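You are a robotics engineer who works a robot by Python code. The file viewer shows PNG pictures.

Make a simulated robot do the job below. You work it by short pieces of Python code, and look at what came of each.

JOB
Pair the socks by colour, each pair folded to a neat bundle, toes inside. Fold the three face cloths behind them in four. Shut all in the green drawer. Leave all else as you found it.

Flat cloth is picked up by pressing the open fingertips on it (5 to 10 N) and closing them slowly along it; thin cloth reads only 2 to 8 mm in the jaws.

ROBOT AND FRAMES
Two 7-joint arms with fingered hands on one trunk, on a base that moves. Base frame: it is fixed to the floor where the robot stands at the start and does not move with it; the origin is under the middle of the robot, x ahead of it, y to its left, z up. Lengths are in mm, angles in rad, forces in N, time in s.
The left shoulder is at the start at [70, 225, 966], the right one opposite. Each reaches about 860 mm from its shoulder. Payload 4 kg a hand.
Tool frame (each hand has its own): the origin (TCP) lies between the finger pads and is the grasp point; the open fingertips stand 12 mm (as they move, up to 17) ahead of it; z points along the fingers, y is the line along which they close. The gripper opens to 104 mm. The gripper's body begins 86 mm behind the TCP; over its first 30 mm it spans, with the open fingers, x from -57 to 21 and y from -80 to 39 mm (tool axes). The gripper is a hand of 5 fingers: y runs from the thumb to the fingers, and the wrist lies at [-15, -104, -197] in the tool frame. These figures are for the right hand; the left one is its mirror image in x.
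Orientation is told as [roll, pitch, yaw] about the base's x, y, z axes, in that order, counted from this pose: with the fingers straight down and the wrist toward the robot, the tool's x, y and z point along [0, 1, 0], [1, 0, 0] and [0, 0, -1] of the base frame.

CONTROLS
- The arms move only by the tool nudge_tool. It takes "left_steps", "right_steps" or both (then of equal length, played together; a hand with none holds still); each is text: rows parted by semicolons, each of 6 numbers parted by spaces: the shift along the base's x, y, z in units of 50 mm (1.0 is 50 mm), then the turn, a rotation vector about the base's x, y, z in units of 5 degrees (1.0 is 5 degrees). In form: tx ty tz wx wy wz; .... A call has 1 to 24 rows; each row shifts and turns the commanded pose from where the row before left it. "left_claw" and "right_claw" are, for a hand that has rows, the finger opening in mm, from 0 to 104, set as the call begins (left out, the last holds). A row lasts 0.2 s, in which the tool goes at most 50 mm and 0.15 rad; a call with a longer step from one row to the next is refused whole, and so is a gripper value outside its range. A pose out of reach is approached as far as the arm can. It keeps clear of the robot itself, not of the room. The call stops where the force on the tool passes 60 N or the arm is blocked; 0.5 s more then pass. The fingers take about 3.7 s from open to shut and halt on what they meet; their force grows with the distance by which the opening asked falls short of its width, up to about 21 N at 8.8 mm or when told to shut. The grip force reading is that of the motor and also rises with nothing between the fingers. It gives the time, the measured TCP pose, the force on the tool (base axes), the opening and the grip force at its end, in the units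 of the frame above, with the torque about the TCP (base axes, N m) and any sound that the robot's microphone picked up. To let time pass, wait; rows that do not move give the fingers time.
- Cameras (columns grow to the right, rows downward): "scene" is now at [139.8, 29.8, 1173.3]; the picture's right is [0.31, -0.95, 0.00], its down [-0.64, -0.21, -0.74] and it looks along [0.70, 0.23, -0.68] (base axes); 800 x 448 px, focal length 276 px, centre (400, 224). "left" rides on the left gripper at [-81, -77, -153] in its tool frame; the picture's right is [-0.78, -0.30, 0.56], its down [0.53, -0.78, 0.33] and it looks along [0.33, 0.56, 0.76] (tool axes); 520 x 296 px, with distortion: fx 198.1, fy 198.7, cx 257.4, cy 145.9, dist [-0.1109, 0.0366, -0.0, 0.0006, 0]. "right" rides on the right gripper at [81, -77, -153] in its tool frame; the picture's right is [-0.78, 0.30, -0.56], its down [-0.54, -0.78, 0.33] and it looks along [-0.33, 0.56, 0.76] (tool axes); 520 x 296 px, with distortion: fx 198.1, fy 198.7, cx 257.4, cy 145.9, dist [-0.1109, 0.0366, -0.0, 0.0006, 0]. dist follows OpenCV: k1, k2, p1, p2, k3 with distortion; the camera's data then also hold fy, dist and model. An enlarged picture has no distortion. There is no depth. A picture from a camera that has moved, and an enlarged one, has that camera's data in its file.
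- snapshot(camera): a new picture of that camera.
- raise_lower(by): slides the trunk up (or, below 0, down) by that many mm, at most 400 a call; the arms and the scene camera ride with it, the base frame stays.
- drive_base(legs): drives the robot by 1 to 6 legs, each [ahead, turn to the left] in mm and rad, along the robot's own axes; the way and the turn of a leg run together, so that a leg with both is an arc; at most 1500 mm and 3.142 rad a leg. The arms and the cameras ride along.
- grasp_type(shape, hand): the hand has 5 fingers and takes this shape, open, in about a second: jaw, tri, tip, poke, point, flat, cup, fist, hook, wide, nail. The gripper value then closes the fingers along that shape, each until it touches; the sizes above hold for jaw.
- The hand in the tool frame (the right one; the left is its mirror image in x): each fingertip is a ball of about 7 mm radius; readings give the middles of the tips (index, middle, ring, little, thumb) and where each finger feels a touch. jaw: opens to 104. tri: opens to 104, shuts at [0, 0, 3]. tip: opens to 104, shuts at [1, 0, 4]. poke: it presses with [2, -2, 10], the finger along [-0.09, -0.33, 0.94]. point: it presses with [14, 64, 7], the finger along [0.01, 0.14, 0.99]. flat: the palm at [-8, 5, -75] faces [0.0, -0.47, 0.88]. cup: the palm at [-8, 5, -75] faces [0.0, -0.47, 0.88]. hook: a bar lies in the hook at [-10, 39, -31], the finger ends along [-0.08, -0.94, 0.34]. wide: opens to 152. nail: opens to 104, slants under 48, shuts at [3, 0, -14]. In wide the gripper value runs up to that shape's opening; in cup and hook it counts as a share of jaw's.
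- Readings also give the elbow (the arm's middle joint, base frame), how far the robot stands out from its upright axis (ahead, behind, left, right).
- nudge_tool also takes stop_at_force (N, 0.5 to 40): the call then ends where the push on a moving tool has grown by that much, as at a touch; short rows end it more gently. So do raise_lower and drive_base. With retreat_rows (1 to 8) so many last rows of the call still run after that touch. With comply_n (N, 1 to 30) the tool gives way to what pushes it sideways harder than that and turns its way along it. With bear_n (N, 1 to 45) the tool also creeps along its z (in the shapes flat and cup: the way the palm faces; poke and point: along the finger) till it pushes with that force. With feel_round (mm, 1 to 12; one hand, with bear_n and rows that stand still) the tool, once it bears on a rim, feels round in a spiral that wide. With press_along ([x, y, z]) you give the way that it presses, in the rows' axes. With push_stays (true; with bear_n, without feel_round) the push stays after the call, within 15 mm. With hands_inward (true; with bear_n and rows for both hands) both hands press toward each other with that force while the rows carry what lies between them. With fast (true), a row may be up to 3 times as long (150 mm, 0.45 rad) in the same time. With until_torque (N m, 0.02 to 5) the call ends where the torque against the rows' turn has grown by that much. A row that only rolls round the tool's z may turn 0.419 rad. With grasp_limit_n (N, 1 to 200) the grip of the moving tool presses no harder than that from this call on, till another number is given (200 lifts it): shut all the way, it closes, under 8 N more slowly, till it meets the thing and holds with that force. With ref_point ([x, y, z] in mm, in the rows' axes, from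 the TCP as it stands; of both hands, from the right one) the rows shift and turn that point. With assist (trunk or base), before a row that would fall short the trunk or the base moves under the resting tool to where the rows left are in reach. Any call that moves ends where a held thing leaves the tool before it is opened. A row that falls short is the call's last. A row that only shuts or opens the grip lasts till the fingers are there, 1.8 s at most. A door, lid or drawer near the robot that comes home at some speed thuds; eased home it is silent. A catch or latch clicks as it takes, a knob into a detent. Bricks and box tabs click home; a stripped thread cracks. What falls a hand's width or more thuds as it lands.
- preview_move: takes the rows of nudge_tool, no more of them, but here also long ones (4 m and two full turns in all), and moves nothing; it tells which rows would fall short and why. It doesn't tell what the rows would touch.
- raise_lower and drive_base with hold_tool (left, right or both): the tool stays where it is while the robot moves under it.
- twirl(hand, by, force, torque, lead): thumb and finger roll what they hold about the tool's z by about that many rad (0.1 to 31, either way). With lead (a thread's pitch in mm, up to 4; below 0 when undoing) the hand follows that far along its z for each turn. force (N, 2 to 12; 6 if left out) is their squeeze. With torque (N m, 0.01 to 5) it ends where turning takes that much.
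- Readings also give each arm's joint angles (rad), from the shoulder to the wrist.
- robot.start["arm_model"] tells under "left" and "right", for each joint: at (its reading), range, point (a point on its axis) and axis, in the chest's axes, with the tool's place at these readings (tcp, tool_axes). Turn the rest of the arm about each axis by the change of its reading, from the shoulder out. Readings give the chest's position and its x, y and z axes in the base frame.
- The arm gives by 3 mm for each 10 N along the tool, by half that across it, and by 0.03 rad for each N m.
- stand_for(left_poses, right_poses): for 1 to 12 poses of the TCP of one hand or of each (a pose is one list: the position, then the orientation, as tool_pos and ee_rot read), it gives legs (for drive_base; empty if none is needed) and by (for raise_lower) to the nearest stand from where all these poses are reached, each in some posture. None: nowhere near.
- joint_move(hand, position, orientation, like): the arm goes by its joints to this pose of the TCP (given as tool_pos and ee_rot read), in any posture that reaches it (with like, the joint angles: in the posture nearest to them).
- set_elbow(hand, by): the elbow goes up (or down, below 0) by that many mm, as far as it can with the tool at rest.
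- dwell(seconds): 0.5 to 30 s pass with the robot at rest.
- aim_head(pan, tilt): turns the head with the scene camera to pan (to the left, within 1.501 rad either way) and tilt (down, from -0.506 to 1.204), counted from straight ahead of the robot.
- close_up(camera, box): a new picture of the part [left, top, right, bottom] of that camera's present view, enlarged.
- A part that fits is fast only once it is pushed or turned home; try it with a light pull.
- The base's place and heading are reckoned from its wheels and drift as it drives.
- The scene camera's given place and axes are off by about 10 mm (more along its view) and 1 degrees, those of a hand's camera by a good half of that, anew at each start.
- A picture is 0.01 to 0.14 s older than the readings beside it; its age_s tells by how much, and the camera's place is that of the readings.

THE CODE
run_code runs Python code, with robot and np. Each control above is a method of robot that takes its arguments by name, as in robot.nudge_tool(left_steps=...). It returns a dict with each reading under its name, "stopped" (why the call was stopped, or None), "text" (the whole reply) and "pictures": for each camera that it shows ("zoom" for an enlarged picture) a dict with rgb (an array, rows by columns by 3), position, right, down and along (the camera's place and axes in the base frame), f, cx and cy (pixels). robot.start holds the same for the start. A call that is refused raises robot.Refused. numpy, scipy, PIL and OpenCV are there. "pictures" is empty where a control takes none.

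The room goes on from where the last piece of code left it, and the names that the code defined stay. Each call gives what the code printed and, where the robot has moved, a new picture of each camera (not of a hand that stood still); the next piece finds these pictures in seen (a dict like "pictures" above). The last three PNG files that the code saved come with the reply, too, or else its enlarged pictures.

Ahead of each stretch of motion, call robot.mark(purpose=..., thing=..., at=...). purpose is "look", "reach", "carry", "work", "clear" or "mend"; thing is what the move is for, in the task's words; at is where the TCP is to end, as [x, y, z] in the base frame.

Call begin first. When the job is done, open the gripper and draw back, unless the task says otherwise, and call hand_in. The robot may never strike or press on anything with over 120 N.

Request:
begin()

```text
The code runs in /workdir/runs/start0.
t: 0.0
left_tool_pos: [406.5, 415.7, 796.4]
left_ee_rot: [0.003, -0.004, -0.002]
left_force: [0.0, 0.0, 0.0]
left_ft_torque: [0.0, 0.0, 0.0]
left_finger_gap: 103.7
left_grip_force: 0.1
left_shape: jaw
left_fingertips: [[-6.2, 58.6, 3.3], [11.2, 58.8, 3.9], [27.2, 60.1, 0.9], [42.9, 57.3, -19.6], [0.1, -58.9, 2.0]]
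left_joint angles: [0.641, 1.943, -0.735, 2.257, 1.398, -0.77, 0.614]
left_elbow: [18.0, 537.0, 1061.0]
right_tool_pos: [437.9, 52.5, 833.7]
right_ee_rot: [0.0, 0.0, -0.002]
right_force: [0.0, 0.0, 0.0]
right_ft_torque: [0.0, 0.0, 0.0]
right_finger_gap: 103.7
right_grip_force: 0.0
right_shape: jaw
right_fingertips: [[5.9, 58.0, 2.5], [-10.8, 59.7, 3.5], [-27.4, 59.3, -0.1], [-42.7, 57.0, -19.4], [0.1, -59.4, 2.0]]
right_joint angles: [1.831, 0.19, -1.587, 2.009, -1.951, 1.649, -1.335]
right_elbow: [387.0, -268.0, 1050.0]
trunk travel left (down, up): [-461.0, 479.0]
robot x, y, heading: [1.1, -0.5, 0.002]
stands out: [510.0, 270.0, 610.0, 330.0]
chest position: [0.1, 0.2, 965.9]
chest axes: [[1.0, 0.0, -0.0001], [0.0, 1.0, -0.0002], [0.0001, 0.0002, 1.0]]
head pan, tilt: [0.318, 0.742]
at 0 s; pictures: scene, right, left
```

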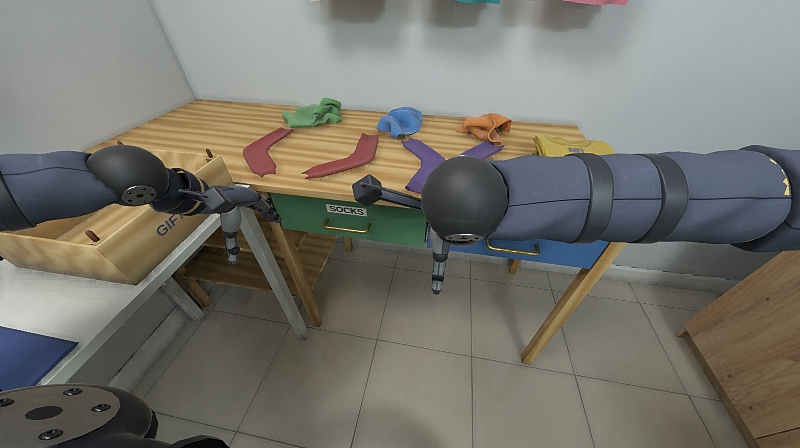

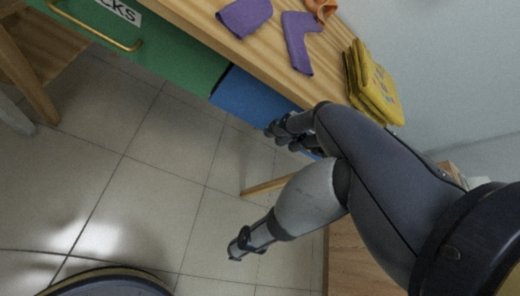

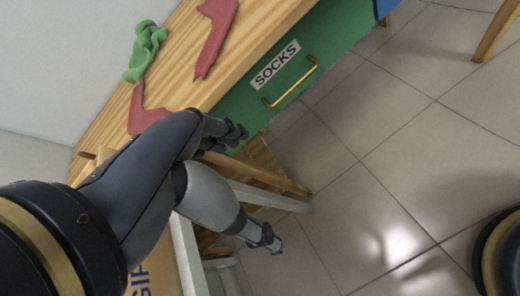

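```python
import numpy as np, cv2, json
from PIL import Image
S=robot.start
print(S.keys())
for k,v in S['pictures'].items():
    print(k,{a:(b if a!='rgb' else b.shape) for a,b in v.items()})
print(json.dumps(S['arm_model'],default=str))
r=robot.close_up(camera='scene',box=[220,80,440,203])
z1=r['pictures']['zoom']
r=robot.close_up(camera='scene',box=[380,80,640,226])
z2=r['pictures']['zoom']
r=robot.close_up(camera='scene',box=[220,150,480,296])
z3=r['pictures']['zoom']
print({a:(b if a!='rgb' else b.shape) for a,b in z3.items()})
```

```text
dict_keys(['stopped', 'text', 't', 'left_tool_pos', 'left_ee_rot', 'left_force', 'left_ft_torque', 'left_finger_gap', 'left_grip_force', 'left_shape', 'left_fingertips', 'left_joint angles', 'left_elbow', 'right_tool_pos', 'right_ee_rot', 'right_force', 'right_ft_torque', 'right_finger_gap', 'right_grip_force', 'right_shape', 'right_fingertips', 'right_joint angles', 'right_elbow', 'trunk travel left (down, up)', 'robot x, y, heading', 'stands out', 'chest position', 'chest axes', 'head pan, tilt', 'pictures', 'arm_model'])
scene {'position': array([ 139.8,   29.8, 1173.3]), 'right': array([ 3.130e-01, -9.497e-01,  1.000e-04]), 'down': array([-0.6416, -0.2116, -0.7373]), 'along': array([ 0.7003,  0.2307, -0.6756]), 'f': 275.5, 'cx': 400.0, 'cy': 224.0, 'age_s': 0.123, 'rgb': (448, 800, 3)}
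right {'position': array([360.9, 133.5, 985.6]), 'right': array([ 0.295 , -0.7757,  0.5578]), 'down': array([-0.7774, -0.5344, -0.3319]), 'along': array([ 0.5556, -0.3357, -0.7607]), 'f': 198.1, 'cx': 257.4, 'cy': 145.9, 'fy': 198.7, 'dist': array([-0.1109,  0.0366, -0.    ,  0.0006,  0.    ]), 'model': 'radial', 'age_s': 0.11, 'rgb': (296, 520, 3)}
left {'position': array([329.4, 333.3, 948.5]), 'right': array([-0.2957, -0.7745, -0.5593]), 'down': array([-0.7745,  0.537 , -0.3342]), 'along': array([ 0.5592,  0.3344, -0.7586]), 'f': 198.1, 'cx': 257.4, 'cy': 145.9, 'fy': 198.7, 'dist': array([-0.1109,  0.0366, -0.    ,  0.0006,  0.    ]), 'model': 'radial', 'age_s': 0.128, 'rgb': (296, 520, 3)}
{"left": {"at": [0.64071, 1.94255, -0.73531, 2.25741, 1.39714, -0.77021, 0.61401], "range": [[-1.15192, 2.96706], [-0.40143, 2.56563], [-2.56563, 2.56563], [0.03491, 2.51327], [-2.86234, 2.86234], [-2.00713, 2.00713], [-3.00197, 3.00197]], "point": [[69.9, 154.8, 0.1], [69.9, 224.8, 0.1], [48.4, 317.0, 29.0], [17.6, 537.1, 95.1], [114.4, 514.7, 76.2], [301.3, 429.9, 27.8], [334.5, 430.0, -16.0]], "axis": [[0.0, -1.0, -0.0002], [0.8016, -0.0001, 0.5978], [0.2172, -0.9316, -0.2914], [-0.1246, 0.2696, -0.9549], [-0.8864, 0.4022, 0.2292], [-0.4606, -0.8153, -0.351], [-0.6044, -0.0015, 0.7967]], "slides": [false, false, false, false, false, false, false], "tcp": [406.3, 415.4, -169.1], "tool_axes": [[0.0019, 1.0, 0.0033], [1.0, -0.0019, 0.0032], [0.0032, 0.0033, -1.0]]}, "right": {"at": [1.83155, 0.19094, -1.58685, 2.00905, -1.9511, 1.64969, -1.33465], "range": [[-1.15192, 2.96706], [-0.40143, 2.56563], [-2.56563, 2.56563], [0.03491, 2.51327], [-2.86234, 2.86234], [-2.00713, 2.00713], [-3.00197, 3.00197]], "point": [[69.9, -155.2, 0.0], [69.9, -225.2, 0.0], [163.8, -244.0, 25.1], [386.7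, -268.2, 84.3], [382.3, -167.1, 81.5], [333.2, 37.2, 65.3], [366.3, 37.2, 21.3]], "axis": [[0.0, -1.0, -0.0002], [0.2579, 0.0002, -0.9662], [0.9486, -0.1898, 0.2532], [-0.2549, 0.0156, 0.9668], [-0.2329, 0.9695, -0.077], [-0.7768, -0.2331, -0.585], [0.6016, -0.0003, -0.7988]], "slides": [false, false, false, false, false, false, false], "tcp": [437.7, 52.2, -132.0], "tool_axes": [[0.0009, 1.0, 0.0003], [1.0, -0.0009, -0.0002], [-0.0002, 0.0003, -1.0]]}}
{'position': array([ 139.8,   29.8, 1173.3]), 'right': array([ 3.130e-01, -9.497e-01,  1.000e-04]), 'down': array([-0.6416, -0.2116, -0.7373]), 'along': array([ 0.7003,  0.2307, -0.6756]), 'f': 845.3, 'cx': 553.4, 'cy': 227.1, 'age_s': 0.123, 'rgb': (448, 800, 3)}
at 0 s; pictures: 002_zoom.png, 003_zoom.png, 004_zoom.png
```

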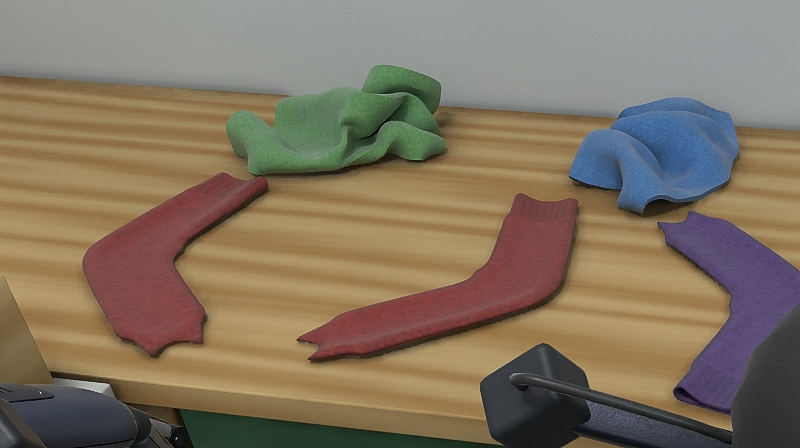

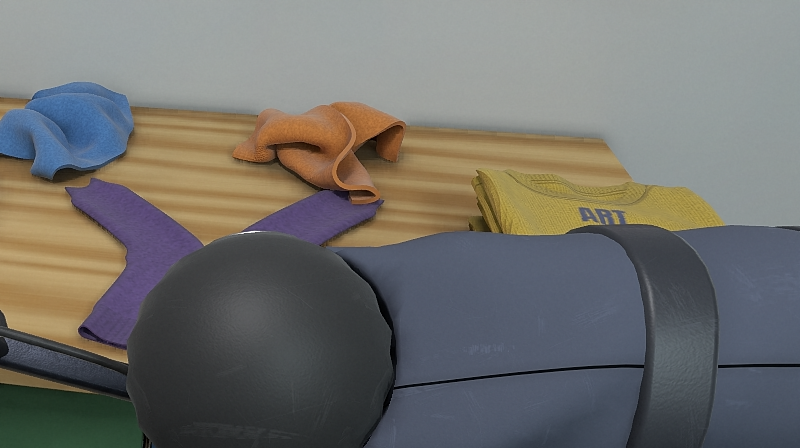

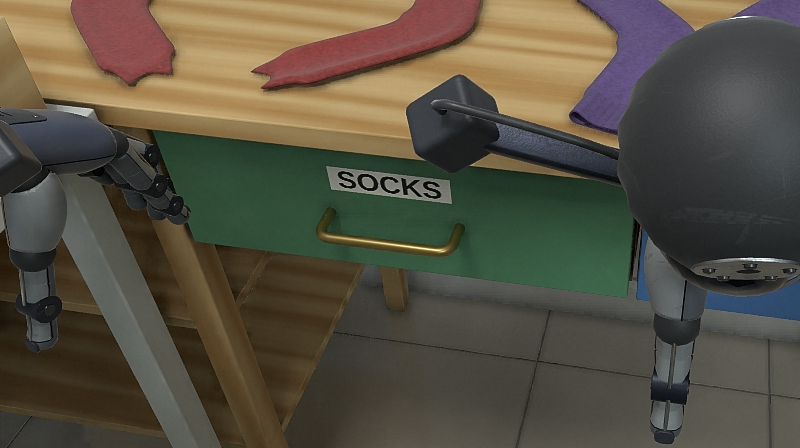

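```python
import os
from scipy.spatial.transform import Rotation as Rot
def ray(c,u,v):
    if 'dist' in c and c.get('dist') is not None:
        K=np.array([[c['f'],0,c['cx']],[0,c.get('fy',c['f']),c['cy']],[0,0,1.]])
        p=cv2.undistortPointsIter(np.array([[[u,v]]],float),K,np.array(c['dist'],float),None,None,(3,100,1e-9))[0,0]
        x,y=p
    else:
        x=(u-c['cx'])/c['f']; y=(v-c['cy'])/c.get('fy',c['f'])
    d=np.array(c['right'])*x+np.array(c['down'])*y+np.array(c['along'])
    return np.array(c['position'],float), d/np.linalg.norm(d)
def onz(c,u,v,z):
    o,d=ray(c,u,v); return o+d*(z-o[2])/d[2]
def proj(c,P):
    P=np.atleast_2d(np.array(P,float))-np.array(c['position'])
    X=np.stack([P@np.array(c['right']),P@np.array(c['down']),P@np.array(c['along'])],-1)
    x=X[:,0]/X[:,2]; y=X[:,1]/X[:,2]
    if 'dist' in c and c.get('dist') is not None:
        k1,k2,p1,p2,k3=c['dist']; r2=x*x+y*y; f=1+k1*r2+k2*r2*r2+k3*r2**3
        x,y=x*f+2*p1*x*y+p2*(r2+2*x*x), y*f+p1*(r2+2*y*y)+2*p2*x*y
    out=np.stack([c['cx']+c['f']*x,c['cy']+c.get('fy',c['f'])*y],-1)
    out[X[:,2]<=0]=-1e4
    return out
def tri(*obs):
    A=np.zeros((3,3));b=np.zeros(3);R=[]
    for c,u,v in obs:
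        o,d=ray(c,u,v);M=np.eye(3)-np.outer(d,d);A+=M;b+=M@o;R.append((o,M))
    p=np.linalg.solve(A,b)
    return p.round(1),[round(float(np.linalg.norm(M@(p-o))),1) for o,M in R]
def zoom(cam,box):
    return robot.close_up(camera=cam,box=[int(b) for b in box])['pictures']['zoom']
def save(img,name):
    Image.fromarray(np.asarray(img).astype(np.uint8)).save(name)
zl=zoom('left',[110,0,340,130]); zr=zoom('right',[0,0,240,136]); zr2=zoom('right',[200,0,440,136])
```

```text
at 0 s; pictures: 005_zoom.png, 006_zoom.png, 007_zoom.png
```

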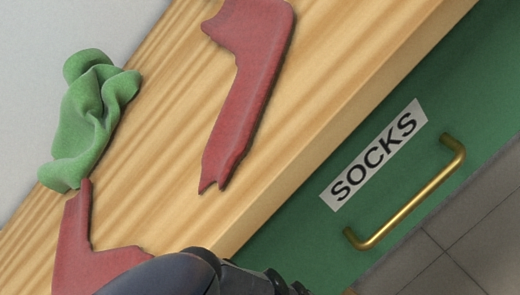

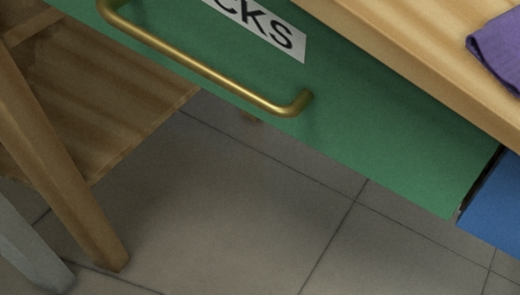

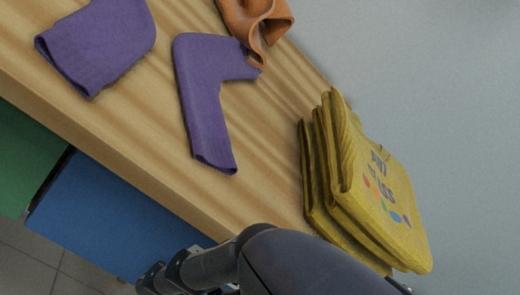

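```python
print('label BR',tri((z3,451,204),(zl,428,121),(zr,304,64)))
print('label TR',tri((z3,450,180),(zl,416,98),(zr,307,35)))
print('label TL',tri((z3,326,166),(zl,319,196)))
print('handle R corner',tri((z3,447,251),(zl,461,155),(zr,289,111)))
print('handle L corner',tri((z3,323,235),(zl,360,246),(zr,103,7)))
print('handle R root',tri((z3,459,228),(zl,445,138),(zr,306,94)))
print('sock2 toe',tri((z3,251,71),(zl,200,195)))
print('sock2 toe b',tri((z3,263,88),(zl,223,191)))
print('purple cuff',tri((z3,569,116),(zr,467,42),(zr2,35,41)))
print('drawer BR',tri((z3,627,296),(zr,450,221),(zr2,16,220)))
sc0=S['pictures']['scene']
for n,(u,v) in dict(backL=(196,99),backR=(577,125),edge1=(258,186),edge2=(350,196),leftedge=(90,149)).items():
    print(n,onz(sc0,u,v,740).round())
for n,(u,v) in dict(legR=(527,362),legL=(315,326),greyleg=(302,338),cab=(680,334),cab2=(765,447)).items():
    print(n,onz(sc0,u,v,0).round())
```

```text
label BR (array([642.1, 292.6, 691.7]), [4.0, 2.5, 2.9])
label TR (array([642.9, 292.3, 718. ]), [4.5, 1.8, 3.5])
label TL (array([635.2, 404.4, 711.1]), [2.4, 2.4])
handle R corner (array([614.6, 286.1, 662.5]), [3.7, 2.1, 2.6])
handle L corner (array([592.8, 399.3, 668.5]), [7.3, 4.6, 4.9])
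handle R root (array([640.5, 287. , 665.6]), [4.1, 2.6, 3.5])
sock2 toe (array([669.9, 487.9, 771.3]), [2.7, 2.7])
sock2 toe b (array([651.4, 463.9, 769.4]), [2.1, 2.1])
purple cuff (array([683.4, 197.7, 778.8]), [3.8, 1.5, 2.3])
drawer BR (array([678.4, 134. , 587. ]), [0.3, 1.8, 1.6])
backL [1105. 1338.  740.]
backR [1334. -290.  740.]
edge1 [613. 596. 740.]
edge2 [651. 336. 740.]
leftedge [ 617. 1268.  740.]
legR [ 727. -322.    0.]
legL [593. 581.   0.]
greyleg [527. 605.   0.]
cab [1062. -961.    0.]
cab2 [  689. -1076.     0.]
at 0 s; pictures: none, as the robot has not moved
```

```python
def topview(cams,x0,x1,y0,y1,z,s=1.0,grid=50,T=None):
    # image: up=+x, left=+y
    if isinstance(cams,dict): cams=[cams]
    H=int((x1-x0)*s);W=int((y1-y0)*s)
    xs=x1-(np.arange(H)+.5)/s; ys=y1-(np.arange(W)+.5)/s
    X,Y=np.meshgrid(xs,ys,indexing='ij')
    P=np.stack([X.ravel(),Y.ravel(),np.full(X.size,z)],-1)
    if T is not None: P=T(P)
    out=np.zeros((H,W,3),np.uint8)
    for c in cams:
        uv=proj(c,P).reshape(H,W,2).astype(np.float32)
        h,w=c['rgb'].shape[:2]
        im=cv2.remap(np.ascontiguousarray(c['rgb']),uv[...,0]-.5,uv[...,1]-.5,cv2.INTER_CUBIC)
        m=(uv[...,0]>1)&(uv[...,0]<w-1)&(uv[...,1]>1)&(uv[...,1]<h-1)
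        out[m]=im[m]
    if grid:
        ov=out.copy()
        for x in np.arange(np.ceil(x0/grid)*grid,x1,grid):
            r=int((x1-x)*s); cv2.line(ov,(0,r),(W,r),(255,255,255),1)
        for y in np.arange(np.ceil(y0/grid)*grid,y1,grid):
            c_=int((y1-y)*s); cv2.line(ov,(c_,0),(c_,H),(255,255,255),1)
        out=cv2.addWeighted(out,.72,ov,.28,0)
        for x in np.arange(np.ceil(x0/grid)*grid,x1,grid):
            r=int((x1-x)*s); cv2.putText(out,str(int(x)),(2,r-2),0,.38,(0,0,0),2);cv2.putText(out,str(int(x)),(2,r-2),0,.38,(255,255,0),1)
        for y in np.arange(np.ceil(y0/grid)*grid,y1,grid):
            c_=int((y1-y)*s); cv2.putText(out,str(int(y)),(c_-12,10),0,.38,(0,0,0),2);cv2.putText(out,str(int(y)),(c_-12,10),0,.38,(255,255,0),1)
    return out
save(topview([sc0,z1,z2,z3],100,1400,-600,1400,765,s=.6,grid=100),'top.png')
```

```text
at 0 s; pictures: top.png
```

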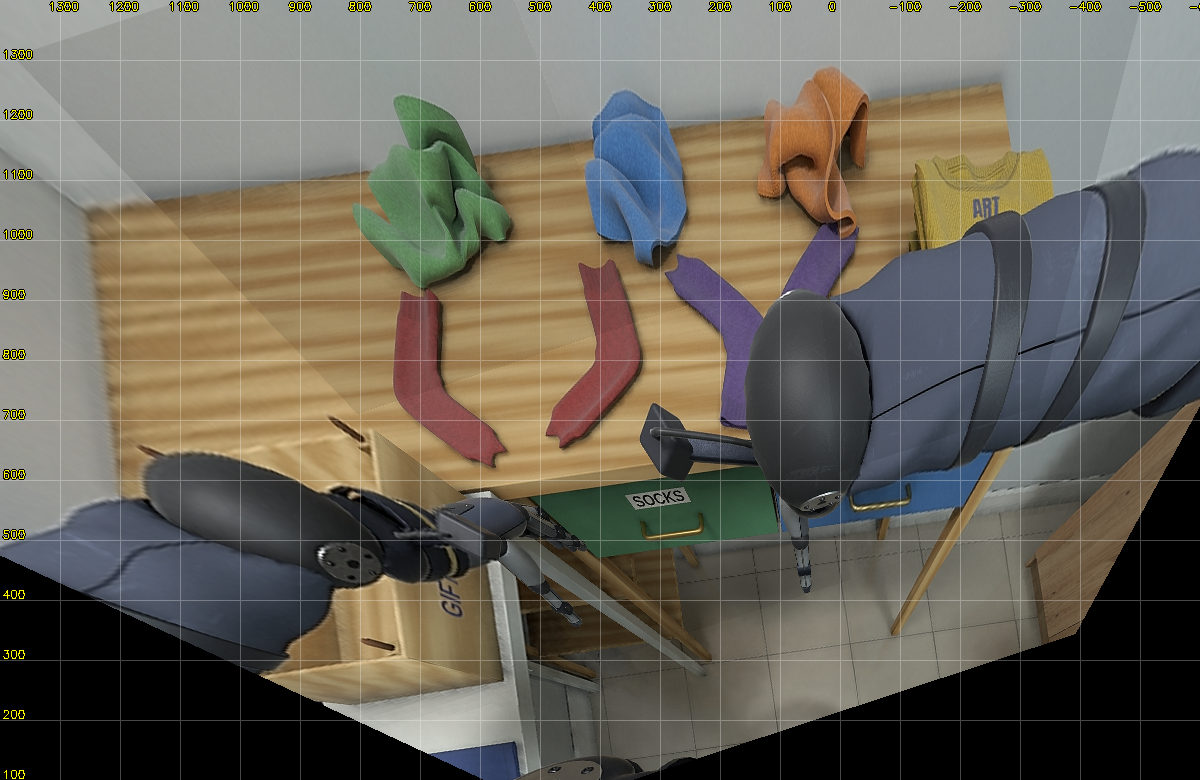

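```python
R0=np.array([[0,1,0],[1,0,0],[0,0,-1.]]).T
def Rof(rpy): return Rot.from_euler('xyz',rpy).as_matrix()@R0
def rpyof(R): return Rot.from_matrix(R@R0.T).as_euler('xyz')
ST=dict(S)
def upd(r):
    global ST
    for k,v in r.items():
        if k not in('pictures',): ST[k]=v
    return r
def pose(h): return np.array(ST[h+'_tool_pos'],float),Rof(ST[h+'_ee_rot'])
def brief(r=None,hands=('left','right')):
    r=ST if r is None else r
    print('t',r.get('t'),'stopped',r.get('stopped'))
    for h in hands:
        if h+'_tool_pos' in r:
            print(' ',h,r[h+'_tool_pos'],r[h+'_ee_rot'],'F',r[h+'_force'],'gap',r[h+'_finger_gap'],'grip',r[h+'_grip_force'],'elb',r.get(h+'_elbow'))
def rows_from(poses,start):
    p,R=start;rows=[]
    for q,Q in poses:
        d=(np.array(q)-p)/50; w=np.degrees(Rot.from_matrix(Q@R.T).as_rotvec())/5
        rows.append(' '.join('%.4f'%a for a in [*d,*w])); p,R=np.array(q,float),Q
    return '; '.join(rows)
def slerp(Ra,Rb,t):
    return Rot.from_rotvec(Rot.from_matrix(Rb@Ra.T).as_rotvec()*t).as_matrix()@Ra
def dense(wps,blend=30,k=40):
    # polyline with rounded corners; wps: list of (p,R)
    P=[np.array(w[0],float) for w in wps];Rs=[w[1] for w in wps]
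    seg=[max(np.linalg.norm(P[i+1]-P[i]),330*np.linalg.norm(Rot.from_matrix(Rs[i+1]@Rs[i].T).as_rotvec()),1e-3) for i in range(len(P)-1)]
    def at(i,t): return P[i]+(P[i+1]-P[i])*t, slerp(Rs[i],Rs[i+1],t)
    out=[]
    for i in range(len(seg)):
        a=0 if i==0 else min(blend/seg[i],.5); b=1 if i==len(seg)-1 else 1-min(blend/seg[i],.5)
        for t in np.linspace(a,b,k): out.append(at(i,t))
        if i<len(seg)-1:
            A=at(i,b);B=(P[i+1],Rs[i+1]);C=at(i+1,min(blend/seg[i+1],.5))
            for t in np.linspace(0,1,k//2)[1:-1]:
                out.append(((1-t)**2*A[0]+2*t*(1-t)*B[0]+t*t*C[0],slerp(slerp(A[1],B[1],t),slerp(B[1],C[1],t),t)))
    return out
def arclen(D):
    s=[0]
    for a,b in zip(D[:-1],D[1:]):
        s.append(s[-1]+max(np.linalg.norm(b[0]-a[0]),330*np.linalg.norm(Rot.from_matrix(b[1]@a[1].T).as_rotvec()),1e-6))
    return np.array(s)
def profile(n,ease=True):
    w=np.ones(n)
    if ease and n>=4: w[0]=.55; w[-1]=.4; w[-2]=.8
    return np.cumsum(w)/w.sum()
def sample(D,n,ease=True):
    s=arclen(D);out=[]
    for f in profile(n,ease):
        x=f*s[-1];i=min(max(np.searchsorted(s,x)-1,0),len(D)-2);t=np.clip((x-s[i])/(s[i+1]-s[i]),0,1)
        out.append((D[i][0]+(D[i+1][0]-D[i][0])*t,slerp(D[i][1],D[i+1][1],t)))
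    return out
def plan(L=None,R=None,step=42,blend=30,n=None,starts=None):
    Ds={}
    for h,w in(('left',L),('right',R)):
        if w is not None:
            st=(starts or {}).get(h) or pose(h)
            Ds[h]=dense([st]+list(w),blend)
    Lmax=max(arclen(D)[-1] for D in Ds.values())
    if n is None:
        n=max(1,int(np.ceil(Lmax/step)))
        if n>=3: n=int(np.ceil(Lmax/step+1.25))
    return {h:sample(D,n) for h,D in Ds.items()}
def run(pl,lc=None,rc=None,hold=0,quiet=False,**kw):
    n=len(next(iter(pl.values())))
    pl={h:list(v)+[v[-1]]*hold for h,v in pl.items()}; n+=hold
    st={h:pose(h) for h in pl}
    for i in range(0,n,24):
        a={}
        for h,v in pl.items():
            a[h+'_steps']=rows_from(v[i:i+24],st[h] if i==0 else v[i-1])
        if lc is not None and 'left' in pl: a['left_claw']=lc
        if rc is not None and 'right' in pl: a['right_claw']=rc
        r=upd(robot.nudge_tool(**a,**kw))
        if r['stopped']: break
    if not quiet or r['stopped']: brief(r,list(pl))
    return r
def move(L=None,R=None,lc=None,rc=None,step=42,blend=30,n=None,hold=0,quiet=False,**kw):
    return run(plan(L,R,step,blend,n),lc,rc,hold,quiet,**kw)
def prev(L=None,R=None,step=42,blend=30):
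    pl=plan(L,R,step,blend)
    if len(next(iter(pl.values())))>24: pl=plan(L,R,step,blend,n=24)
    r=robot.preview_move(**{h+'_steps':rows_from(v,pose(h)) for h,v in pl.items()})
    print(r['text']); return r
# arm model
AM=S['arm_model']
def fk(h,q):
    m=AM[h];R=np.eye(3);t=np.zeros(3);pts=[]
    for i in range(7):
        a=np.array(m['axis'][i]);a=a/np.linalg.norm(a);p=np.array(m['point'][i])
        pts.append(R@p+t)
        Ri=Rot.from_rotvec(a*(q[i]-m['at'][i])).as_matrix()
        t=t+R@(p-Ri@p);R=R@Ri
    return R@np.array(m['tcp'])+t,R@np.array(m['tool_axes']).T,np.array(pts)
r=prev(R=[(np.array([380,-380,800.]),Rof([0,0,0]))],L=[(np.array([380,380,800.]),Rof([0,0,0]))])
print(r.keys())
rc0=S['pictures']['right']
for z in (150,250,350): print(z,[onz(rc0,u,v,z).round() for u,v in[(110,267),(160,279),(60,281),(175,292)]])
```

```text
right hand would fall short: row 7, 8 (row 7: joint 4 at its end (1 is at the shoulder); short by 11.0 mm and 0.0 rad; another posture of the arm reaches the last pose; with assist the robot looks for a place from which the rows are in reach)
left fingertips at the last pose, as now bent (base frame): [[438.0, 374.0, 797.0], [439.0, 391.0, 796.0], [440.0, 408.0, 800.0], [437.0, 423.0, 819.0], [321.0, 380.0, 798.0]]
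right fingertips at the last pose, as now bent (base frame): [[438.0, -374.0, 797.0], [439.0, -391.0, 796.0], [439.0, -408.0, 800.0], [437.0, -423.0, 819.0], [321.0, -380.0, 798.0]]
dict_keys(['stopped', 'text', 'right hand would fall short', 'left fingertips at the last pose, as now bent (base frame)', 'right fingertips at the last pose, as now bent (base frame)', 'pictures'])
150 [array([246.,  97., 150.]), array([259., -67., 150.]), array([184., 192., 150.]), array([ 237., -136.,  150.])]
250 [array([260., 101., 250.]), array([272., -43., 250.]), array([205., 185., 250.]), array([ 252., -104.,  250.])]
350 [array([273., 106., 350.]), array([284., -19., 350.]), array([226., 178., 350.]), array([267., -72., 350.])]
at 0 s; pictures: scene
```

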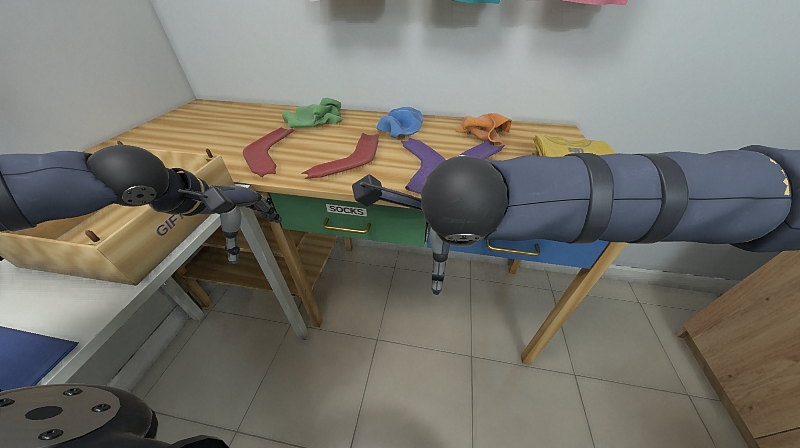

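```python
robot.mark(purpose='reach',thing='socks',at=[430,-400,1000])
r=upd(robot.raise_lower(by=190)); brief(r)
wp=[(np.array([470,-200,1010.]),Rof([0,0,0])),(np.array([430,-400,990.]),Rof([0,0,0]))]
r=prev(R=wp)
if 'fall short' not in r['text']:
    move(R=wp,blend=100)
```

```text
t 3.1 stopped None
  left [406.9, 415.4, 985.9] [0.002, -0.002, -0.002] F [0.6, 0.9, 1.0] gap 103.7 grip 0.2 elb [18.0, 537.0, 1251.0]
  right [438.0, 52.9, 1023.0] [0.0, 0.0, 0.0] F [-0.4, -1.2, -0.1] gap 103.7 grip 0.0 elb [387.0, -268.0, 1240.0]
every row is in reach
right fingertips at the last pose, as now bent (base frame): [[488.0, -395.0, 988.0], [489.0, -412.0, 987.0], [489.0, -429.0, 991.0], [487.0, -444.0, 1010.0], [371.0, -401.0, 989.0]]
t 6.1 stopped None
  right [430.0, -401.5, 990.6] [0.0, 0.0, 0.0] F [1.4, 0.4, 0.2] gap 103.7 grip 0.0 elb [50.0, -555.0, 1152.0]
at 6 s; pictures: scene, right, left
```

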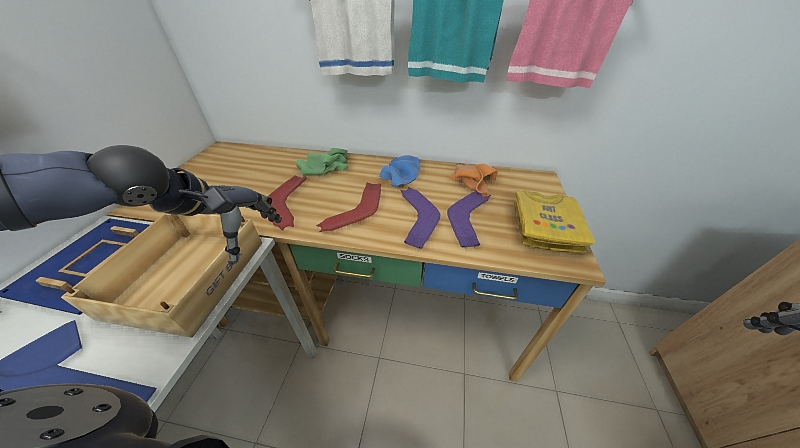

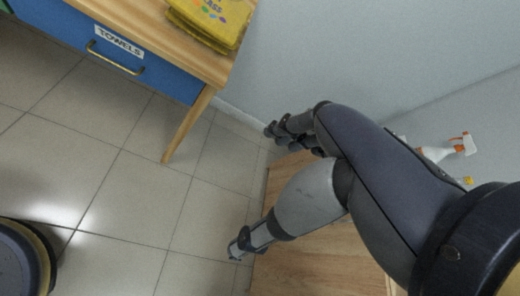

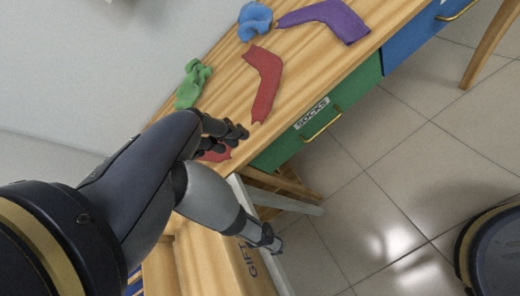

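```python
sc1=seen['scene']; l1=seen['left']; r1=seen['right']
za=zoom('scene',[40,150,310,350]); zb=zoom('scene',[250,130,630,340])
print('table BL',tri((sc0,196,99),(sc1,216,142)))
print('table BR',tri((sc0,577,125),(sc1,556,172)))
print('table FR',tri((sc1,606,282),(r1,224,84)))
print('box bottom near',tri((sc0,137,285),(sc1,192,337)))
print('box top far',tri((sc0,221,155),(sc1,251,219)))
print('side table corner',tri((sc1,273,239),(l1,237,173)))
print('peg',tri((sc0,88,232),(sc1,163,303)))
print('towel',tri((sc0,626,4),(sc1,591,87)))
save(topview([sc1,zb],100,1400,-500,1000,765,s=.7,grid=100),'top.png')
```

```text
table BL (array([1013.9, 1217. ,  780.3]), [1.2, 1.2])
table BR (array([1233. , -263. ,  776.8]), [0.2, 0.2])
table FR (array([ 700.3, -335.8,  788.4]), [5.0, 5.0])
box bottom near (array([261.8, 547.9, 774.9]), [1.2, 1.2])
box top far (array([545.8, 587.7, 869.5]), [1.1, 1.1])
side table corner (array([568. , 571.6, 773.6]), [1.3, 1.3])
peg (array([271.6, 555.1, 891.7]), [0.4, 0.4])
towel (array([1139.6, -229.8, 1114.3]), [1.4, 1.4])
at 6 s; pictures: top.png
```

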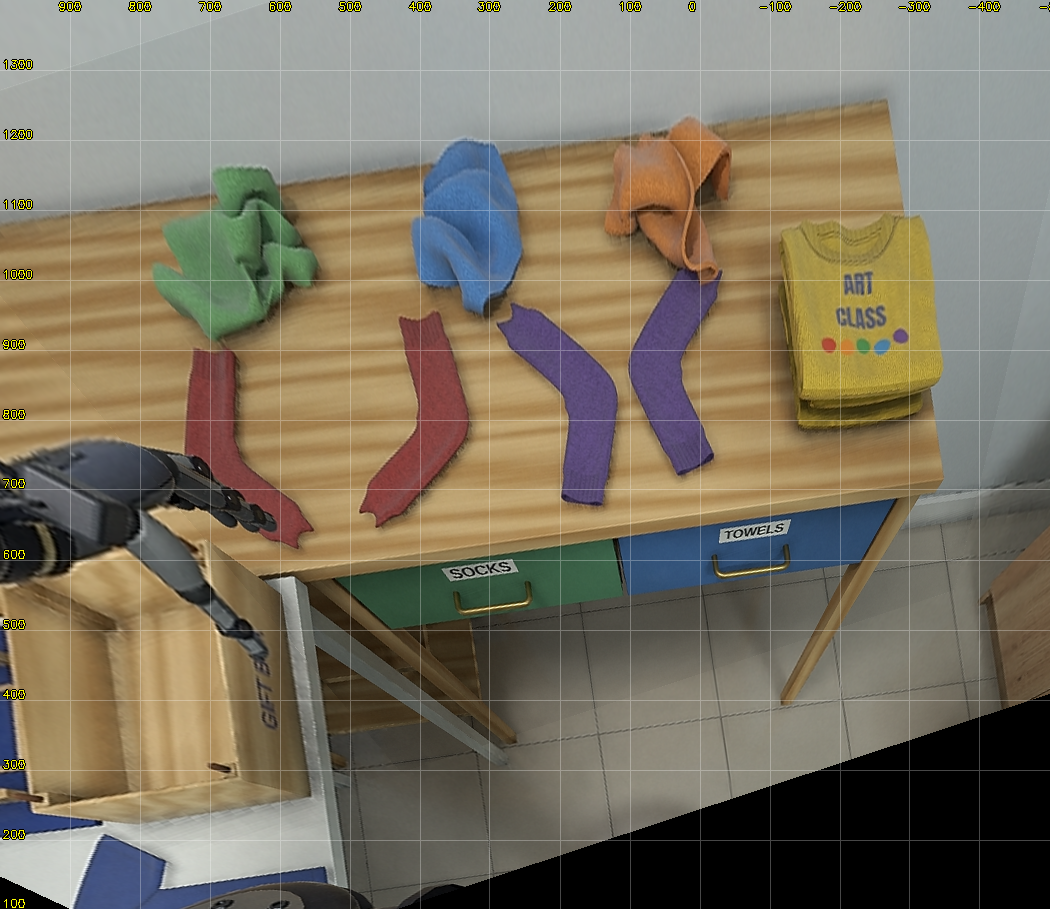

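```python
from scipy.optimize import fsolve, least_squares
def simlegs(st,legs):
    x,y,h=st
    for d,a in legs:
        if abs(a)<1e-6: x+=d*np.cos(h);y+=d*np.sin(h)
        else:
            r=d/a;x+=r*(np.sin(h+a)-np.sin(h));y-=r*(np.cos(h+a)-np.cos(h));h+=a
    return np.array([x,y,h])
st=ST['robot x, y, heading'];goal=np.array([340,200,.143])
f=lambda p:(simlegs(st,[(70,p[0]),(p[1],0),(70,p[2])])-goal)*[1,1,300]
p=fsolve(f,[.6,250,-.45]);legs=[[70,float(p[0])],[float(p[1]),0],[70,float(p[2])]];print(legs)
robot.mark(purpose='reach',thing='socks',at=[684,669,986])
r=upd(robot.drive_base(legs=legs));brief(r);print(r['robot x, y, heading'])
r=upd(robot.aim_head(pan=0.0,tilt=0.95));print(r['text'])
```

```text
[[70, 0.6289963387583167], [259.1970540389121, 0], [70, -0.48799633875831677]]
t 11.4 stopped None
  left [679.4, 668.1, 986.2] [0.004, -0.002, 0.141] F [0.6, -0.5, 0.7] gap 103.7 grip 0.1 elb [277.0, 733.0, 1253.0]
  right [818.7, -136.6, 990.3] [0.0, 0.002, 0.141] F [0.7, -0.5, -0.5] gap 103.7 grip 0.0 elb [465.0, -343.0, 1153.0]
[335.0, 195.0, 0.146]
t: 12.7
left_tool_pos: [679.0, 668.3, 986.2]
left_ee_rot: [0.004, -0.003, 0.141]
left_force: [0.6, -0.4, 1.1]
left_ft_torque: [-0.1, 0.24, -0.26]
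left_finger_gap: 103.7
left_grip_force: 0.0
left_shape: jaw
left_fingertips: [[-6.2, 58.6, 3.3], [11.2, 58.8, 3.9], [27.2, 60.1, 0.9], [42.9, 57.3, -19.6], [0.1, -58.9, 2.0]]
left_joint angles: [0.632, 1.944, -0.733, 2.257, 1.396, -0.764, 0.616]
left_elbow: [277.0, 733.0, 1253.0]
right_tool_pos: [818.4, -136.3, 990.6]
right_ee_rot: [0.0, 0.0, 0.141]
right_force: [0.8, -1.0, -0.5]
right_ft_torque: [0.29, 0.05, 0.06]
right_finger_gap: 103.7
right_grip_force: 0.1
right_shape: jaw
right_fingertips: [[5.9, 58.0, 2.5], [-10.8, 59.7, 3.5], [-27.4, 59.3, -0.1], [-42.7, 57.0, -19.4], [0.1, -59.4, 2.0]]
right_joint angles: [1.73, 1.693, -1.606, 2.224, -1.857, 1.131, -2.546]
right_elbow: [465.0, -343.0, 1153.0]
trunk travel left (down, up): [-651.0, 289.0]
robot x, y, heading: [335.0, 195.0, 0.146]
stands out: [510.0, 270.0, 610.0, 620.0]
chest position: [336.0, 198.8, 1156.4]
chest axes: [[0.9898, 0.1426, -0.0001], [-0.1426, 0.9898, 0.0], [0.0001, 0.0, 1.0]]
head pan, tilt: [0.002, 0.949]
at 13 s; pictures: scene, right, left
```

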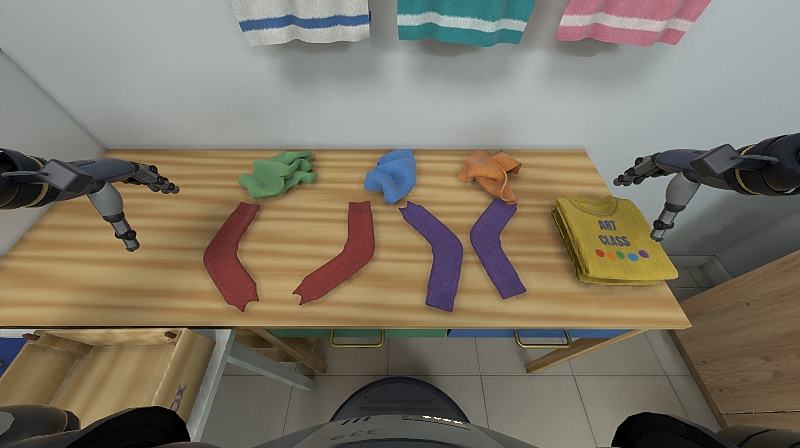

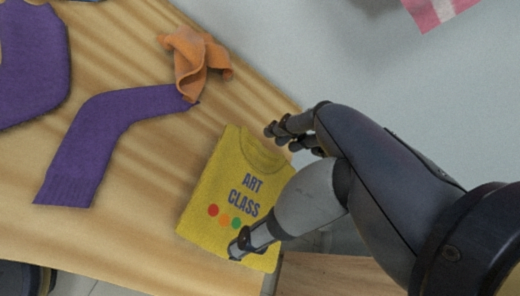

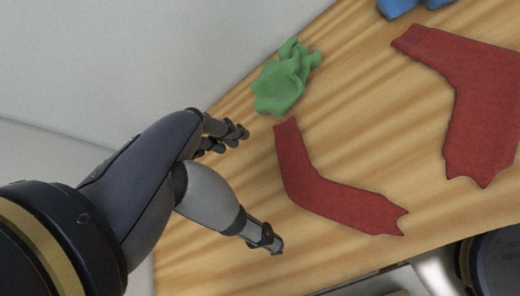

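```python
TH=0.143; ORG=np.array([336.,199.,0])
RT=Rot.from_euler('z',TH).as_matrix()
def B(p): return np.asarray(p,float)@RT.T+ORG      # table frame -> base
def Tt(p): return (np.asarray(p,float)-ORG)@RT     # base -> table frame
def W(u,v,z,yaw=0,pitch=0,roll=0):  # degrees, table frame
    return (B([u,v,z]),Rof([np.radians(roll),np.radians(pitch),np.radians(yaw)+TH]))
def tv(cams,u0,u1,v0,v1,z,s=1.0,grid=50): return topview(cams,u0,u1,v0,v1,z,s,grid,T=B)
def triT(*o):
    p,e=tri(*o); return Tt(p).round(1),e
def onzT(c,u,v,z): return Tt(onz(c,u,v,z)).round(1)
sc2=seen['scene'];l2=seen['left'];r2=seen['right']
zA=zoom('scene',[180,190,400,320]); zB=zoom('scene',[360,190,580,320]); zC=zoom('left',[260,0,520,250])
```

```text
at 13 s; pictures: 019_zoom.png, 020_zoom.png, 021_zoom.png
```

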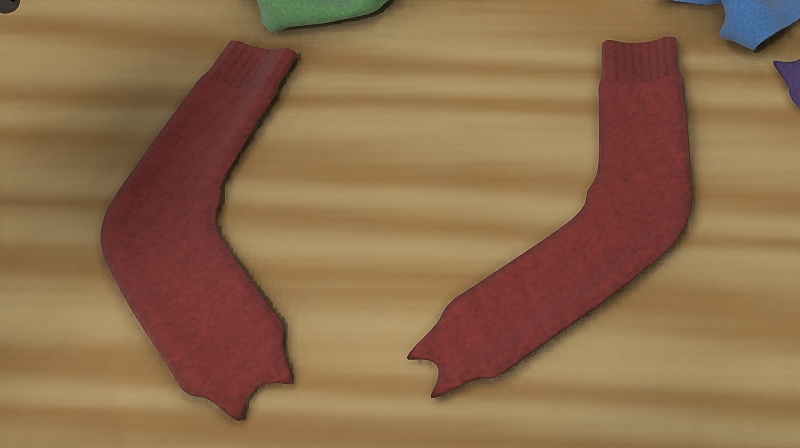

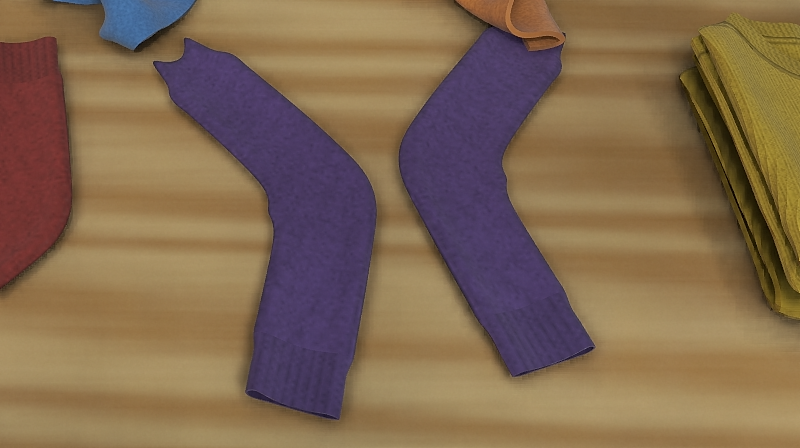

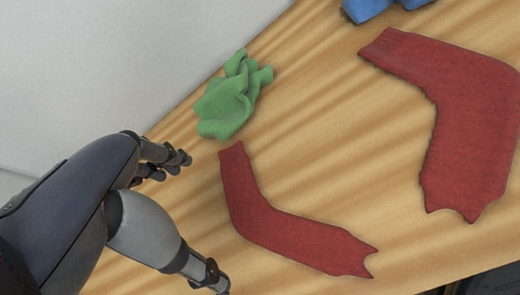

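```python
zD=zoom('scene',[225,135,425,215]); zE=zoom('scene',[400,135,560,225]); zF=zoom('right',[0,0,260,220])
```

```text
at 13 s; pictures: 022_zoom.png, 023_zoom.png, 024_zoom.png
```

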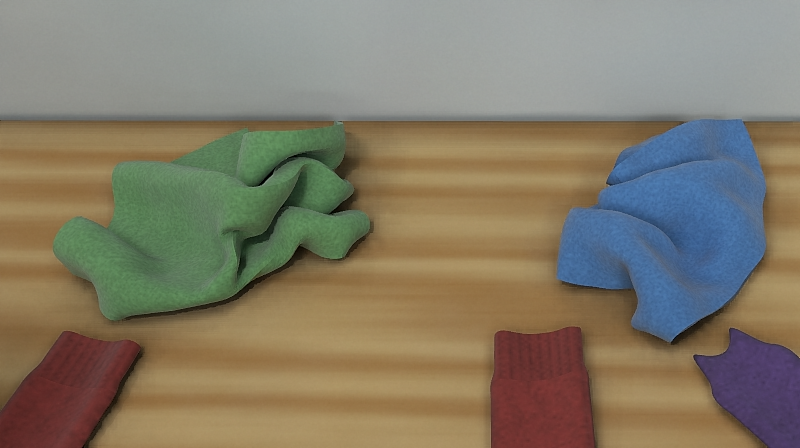

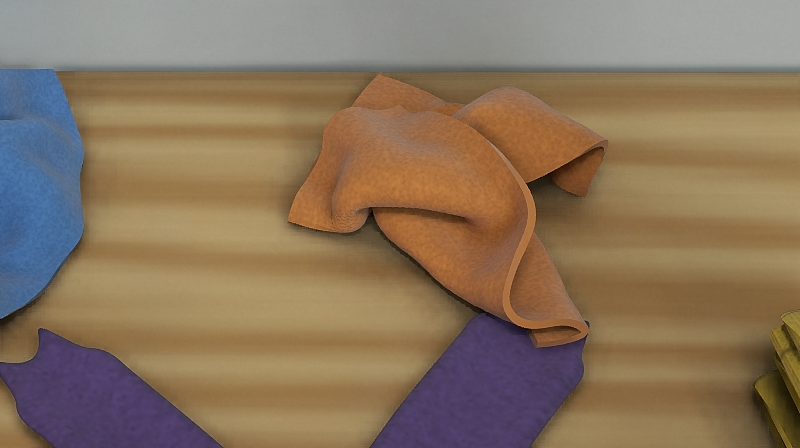

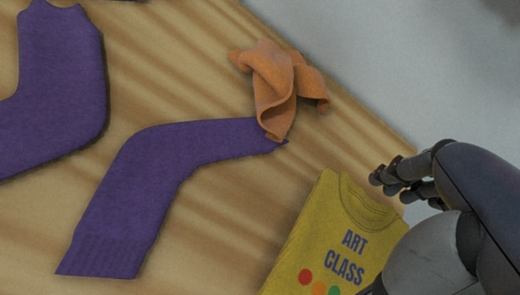

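```python
print('r1 toe a',triT((zA,293,383),(zC,379,251)))
print('r1 toe b',triT((zA,243,420),(zC,373,279)))
print('r1 cuff a',triT((zA,232,40),(zC,218,152)))
print('r1 cuff b',triT((zA,297,53),(zC,242,140)))
print('r2 toe a',triT((zA,407,357),(zC,427,213)))
print('r2 toe b',triT((zA,432,397),(zC,472,224)))
print('r2 cuff a',triT((zA,603,40),(zC,358,53)))
print('r2 cuff b',triT((zA,676,37),(zC,389,27)))
print('p4 cuff a',triT((zB,513,377),(zF,54,274)))
print('p4 cuff b',triT((zB,595,347),(zF,135,279)))
print('p3 toe b',triT((zB,186,38),(zF,78,3)))
print('or corner',triT((zE,288,221),(zF,227,54)))
print('or corner2',triT((zE,535,346),(zF,266,137)))
print('or corner3',triT((zE,585,196),(zF,322,115)))
save(tv([sc2,zA,zB,zD,zE],260,880,-500,620,775,s=1),'top.png')
```

```text
r1 toe a (array([340.5, 303. , 769.1]), [0.4, 0.4])
r1 toe b (array([316.5, 327.4, 768.7]), [1.6, 1.6])
r1 cuff a (array([627.2, 441. , 761.4]), [0.9, 0.9])
r1 cuff b (array([610.5, 381.3, 767. ]), [1.9, 1.9])
r2 toe a (array([357.8, 235.2, 770.1]), [0.3, 0.3])
r2 toe b (array([331.1, 212.8, 773.1]), [0.4, 0.4])
r2 cuff a (array([615.9, 139.1, 774.8]), [0.6, 0.6])
r2 cuff b (array([623.9,  82.6, 771.2]), [1.9, 1.9])
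p4 cuff a (array([ 339.3, -214.2,  786.4]), [0.2, 0.2])
p4 cuff b (array([ 358.6, -269.2,  786.1]), [0.2, 0.2])
p3 toe b (array([605.7, -19.9, 790.7]), [1.3, 1.3])
or corner (array([ 689. , -161.1,  790. ]), [3.4, 3.4])
or corner2 (array([ 602.2, -283.2,  782.8]), [2.5, 2.5])
or corner3 (array([ 714.7, -337.1,  786.6]), [4.6, 4.6])
at 13 s; pictures: top.png
```

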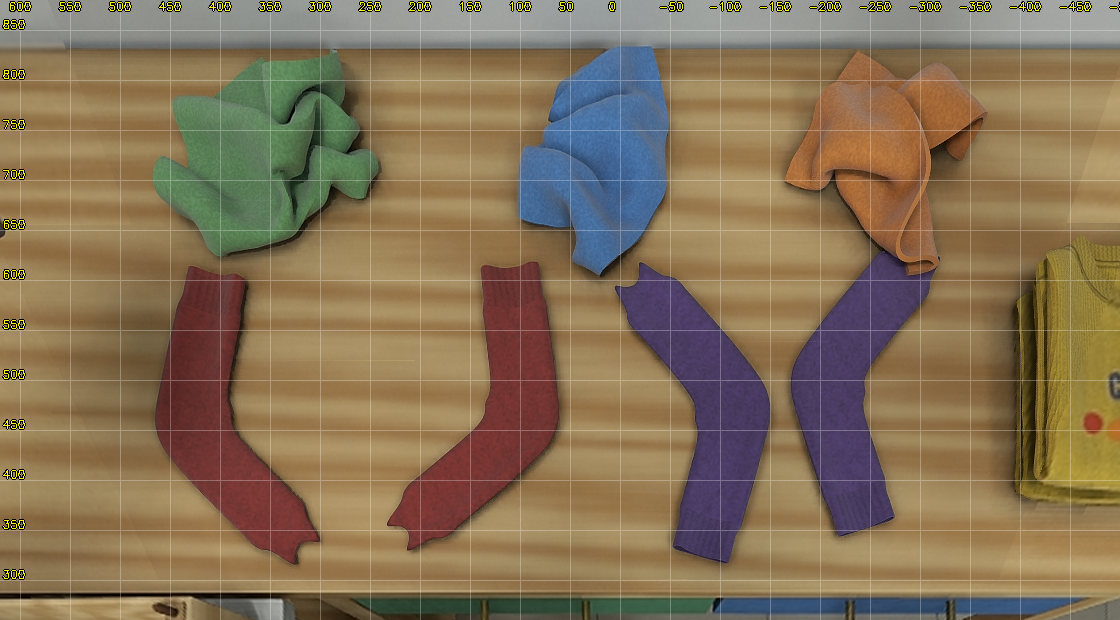

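```python
def tips(h,st=None):
    st=st or ST
    p=np.array(st[h+'_tool_pos'],float);R=Rof(st[h+'_ee_rot'])
    return np.array(st[h+'_fingertips'])@R.T+p
def overlay(c,P,r=7,col=(255,255,0),img=None,sc=1):
    img=(c['rgb'] if img is None else img).copy()
    for p in np.atleast_2d(P):
        u,v=proj(c,p)[0];d=(p-c['position'])@c['along']
        if abs(u)<5000 and abs(v)<5000:
            cv2.circle(img,(int(round((u*sc-.5)*16)),int(round((v*sc-.5)*16))),int(16*sc*r*c['f']/d),col,1,cv2.LINE_AA,4)
    return img
ST2=dict(ST)
fa=zoom('scene',[90,165,250,255]); fb=zoom('scene',[570,160,730,250])
fl=zoom('left',[150,110,400,262]); fr=zoom('right',[120,110,390,266])
save(np.vstack([overlay(fa,tips('left')),overlay(fb,tips('right'))]),'a.png')
up=lambda im,k:cv2.resize(im,None,fx=k,fy=k,interpolation=cv2.INTER_CUBIC)
save(np.vstack([overlay(fl,tips('left'),img=up(fl['rgb'],2),sc=2),overlay(fr,tips('right'),img=up(fr['rgb'],2),sc=2)]),'b.png')
print(proj(fa,tips('left')),proj(fb,tips('right')),proj(fl,tips('left'))*2,proj(fr,tips('right'))*2)
```

```text
[[399.21432994 124.71686491]
 [351.87302946 125.17712533]
 [302.80589797 116.48456408]
 [208.71569164  81.26369969]
 [188.40056671 406.67286008]] [[245.10984979  96.55115617]
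 [287.1243708   95.28210798]
 [340.27529302  89.08498931]
 [426.2054461   54.21428009]
 [437.11632846 365.11388433]] [[408.30429087  96.56350218]
 [367.20699663 127.45445494]
 [323.12789993 148.08381529]
 [240.98199699 160.93953869]
 [526.68567344 516.48955585]] [[569.06707307  90.05675997]
 [607.89340255 116.23901146]
 [652.3712861  141.093556  ]
 [729.31661184 153.09524057]
 [448.27863108 499.71603292]]
at 13 s; pictures: a.png, b.png
```

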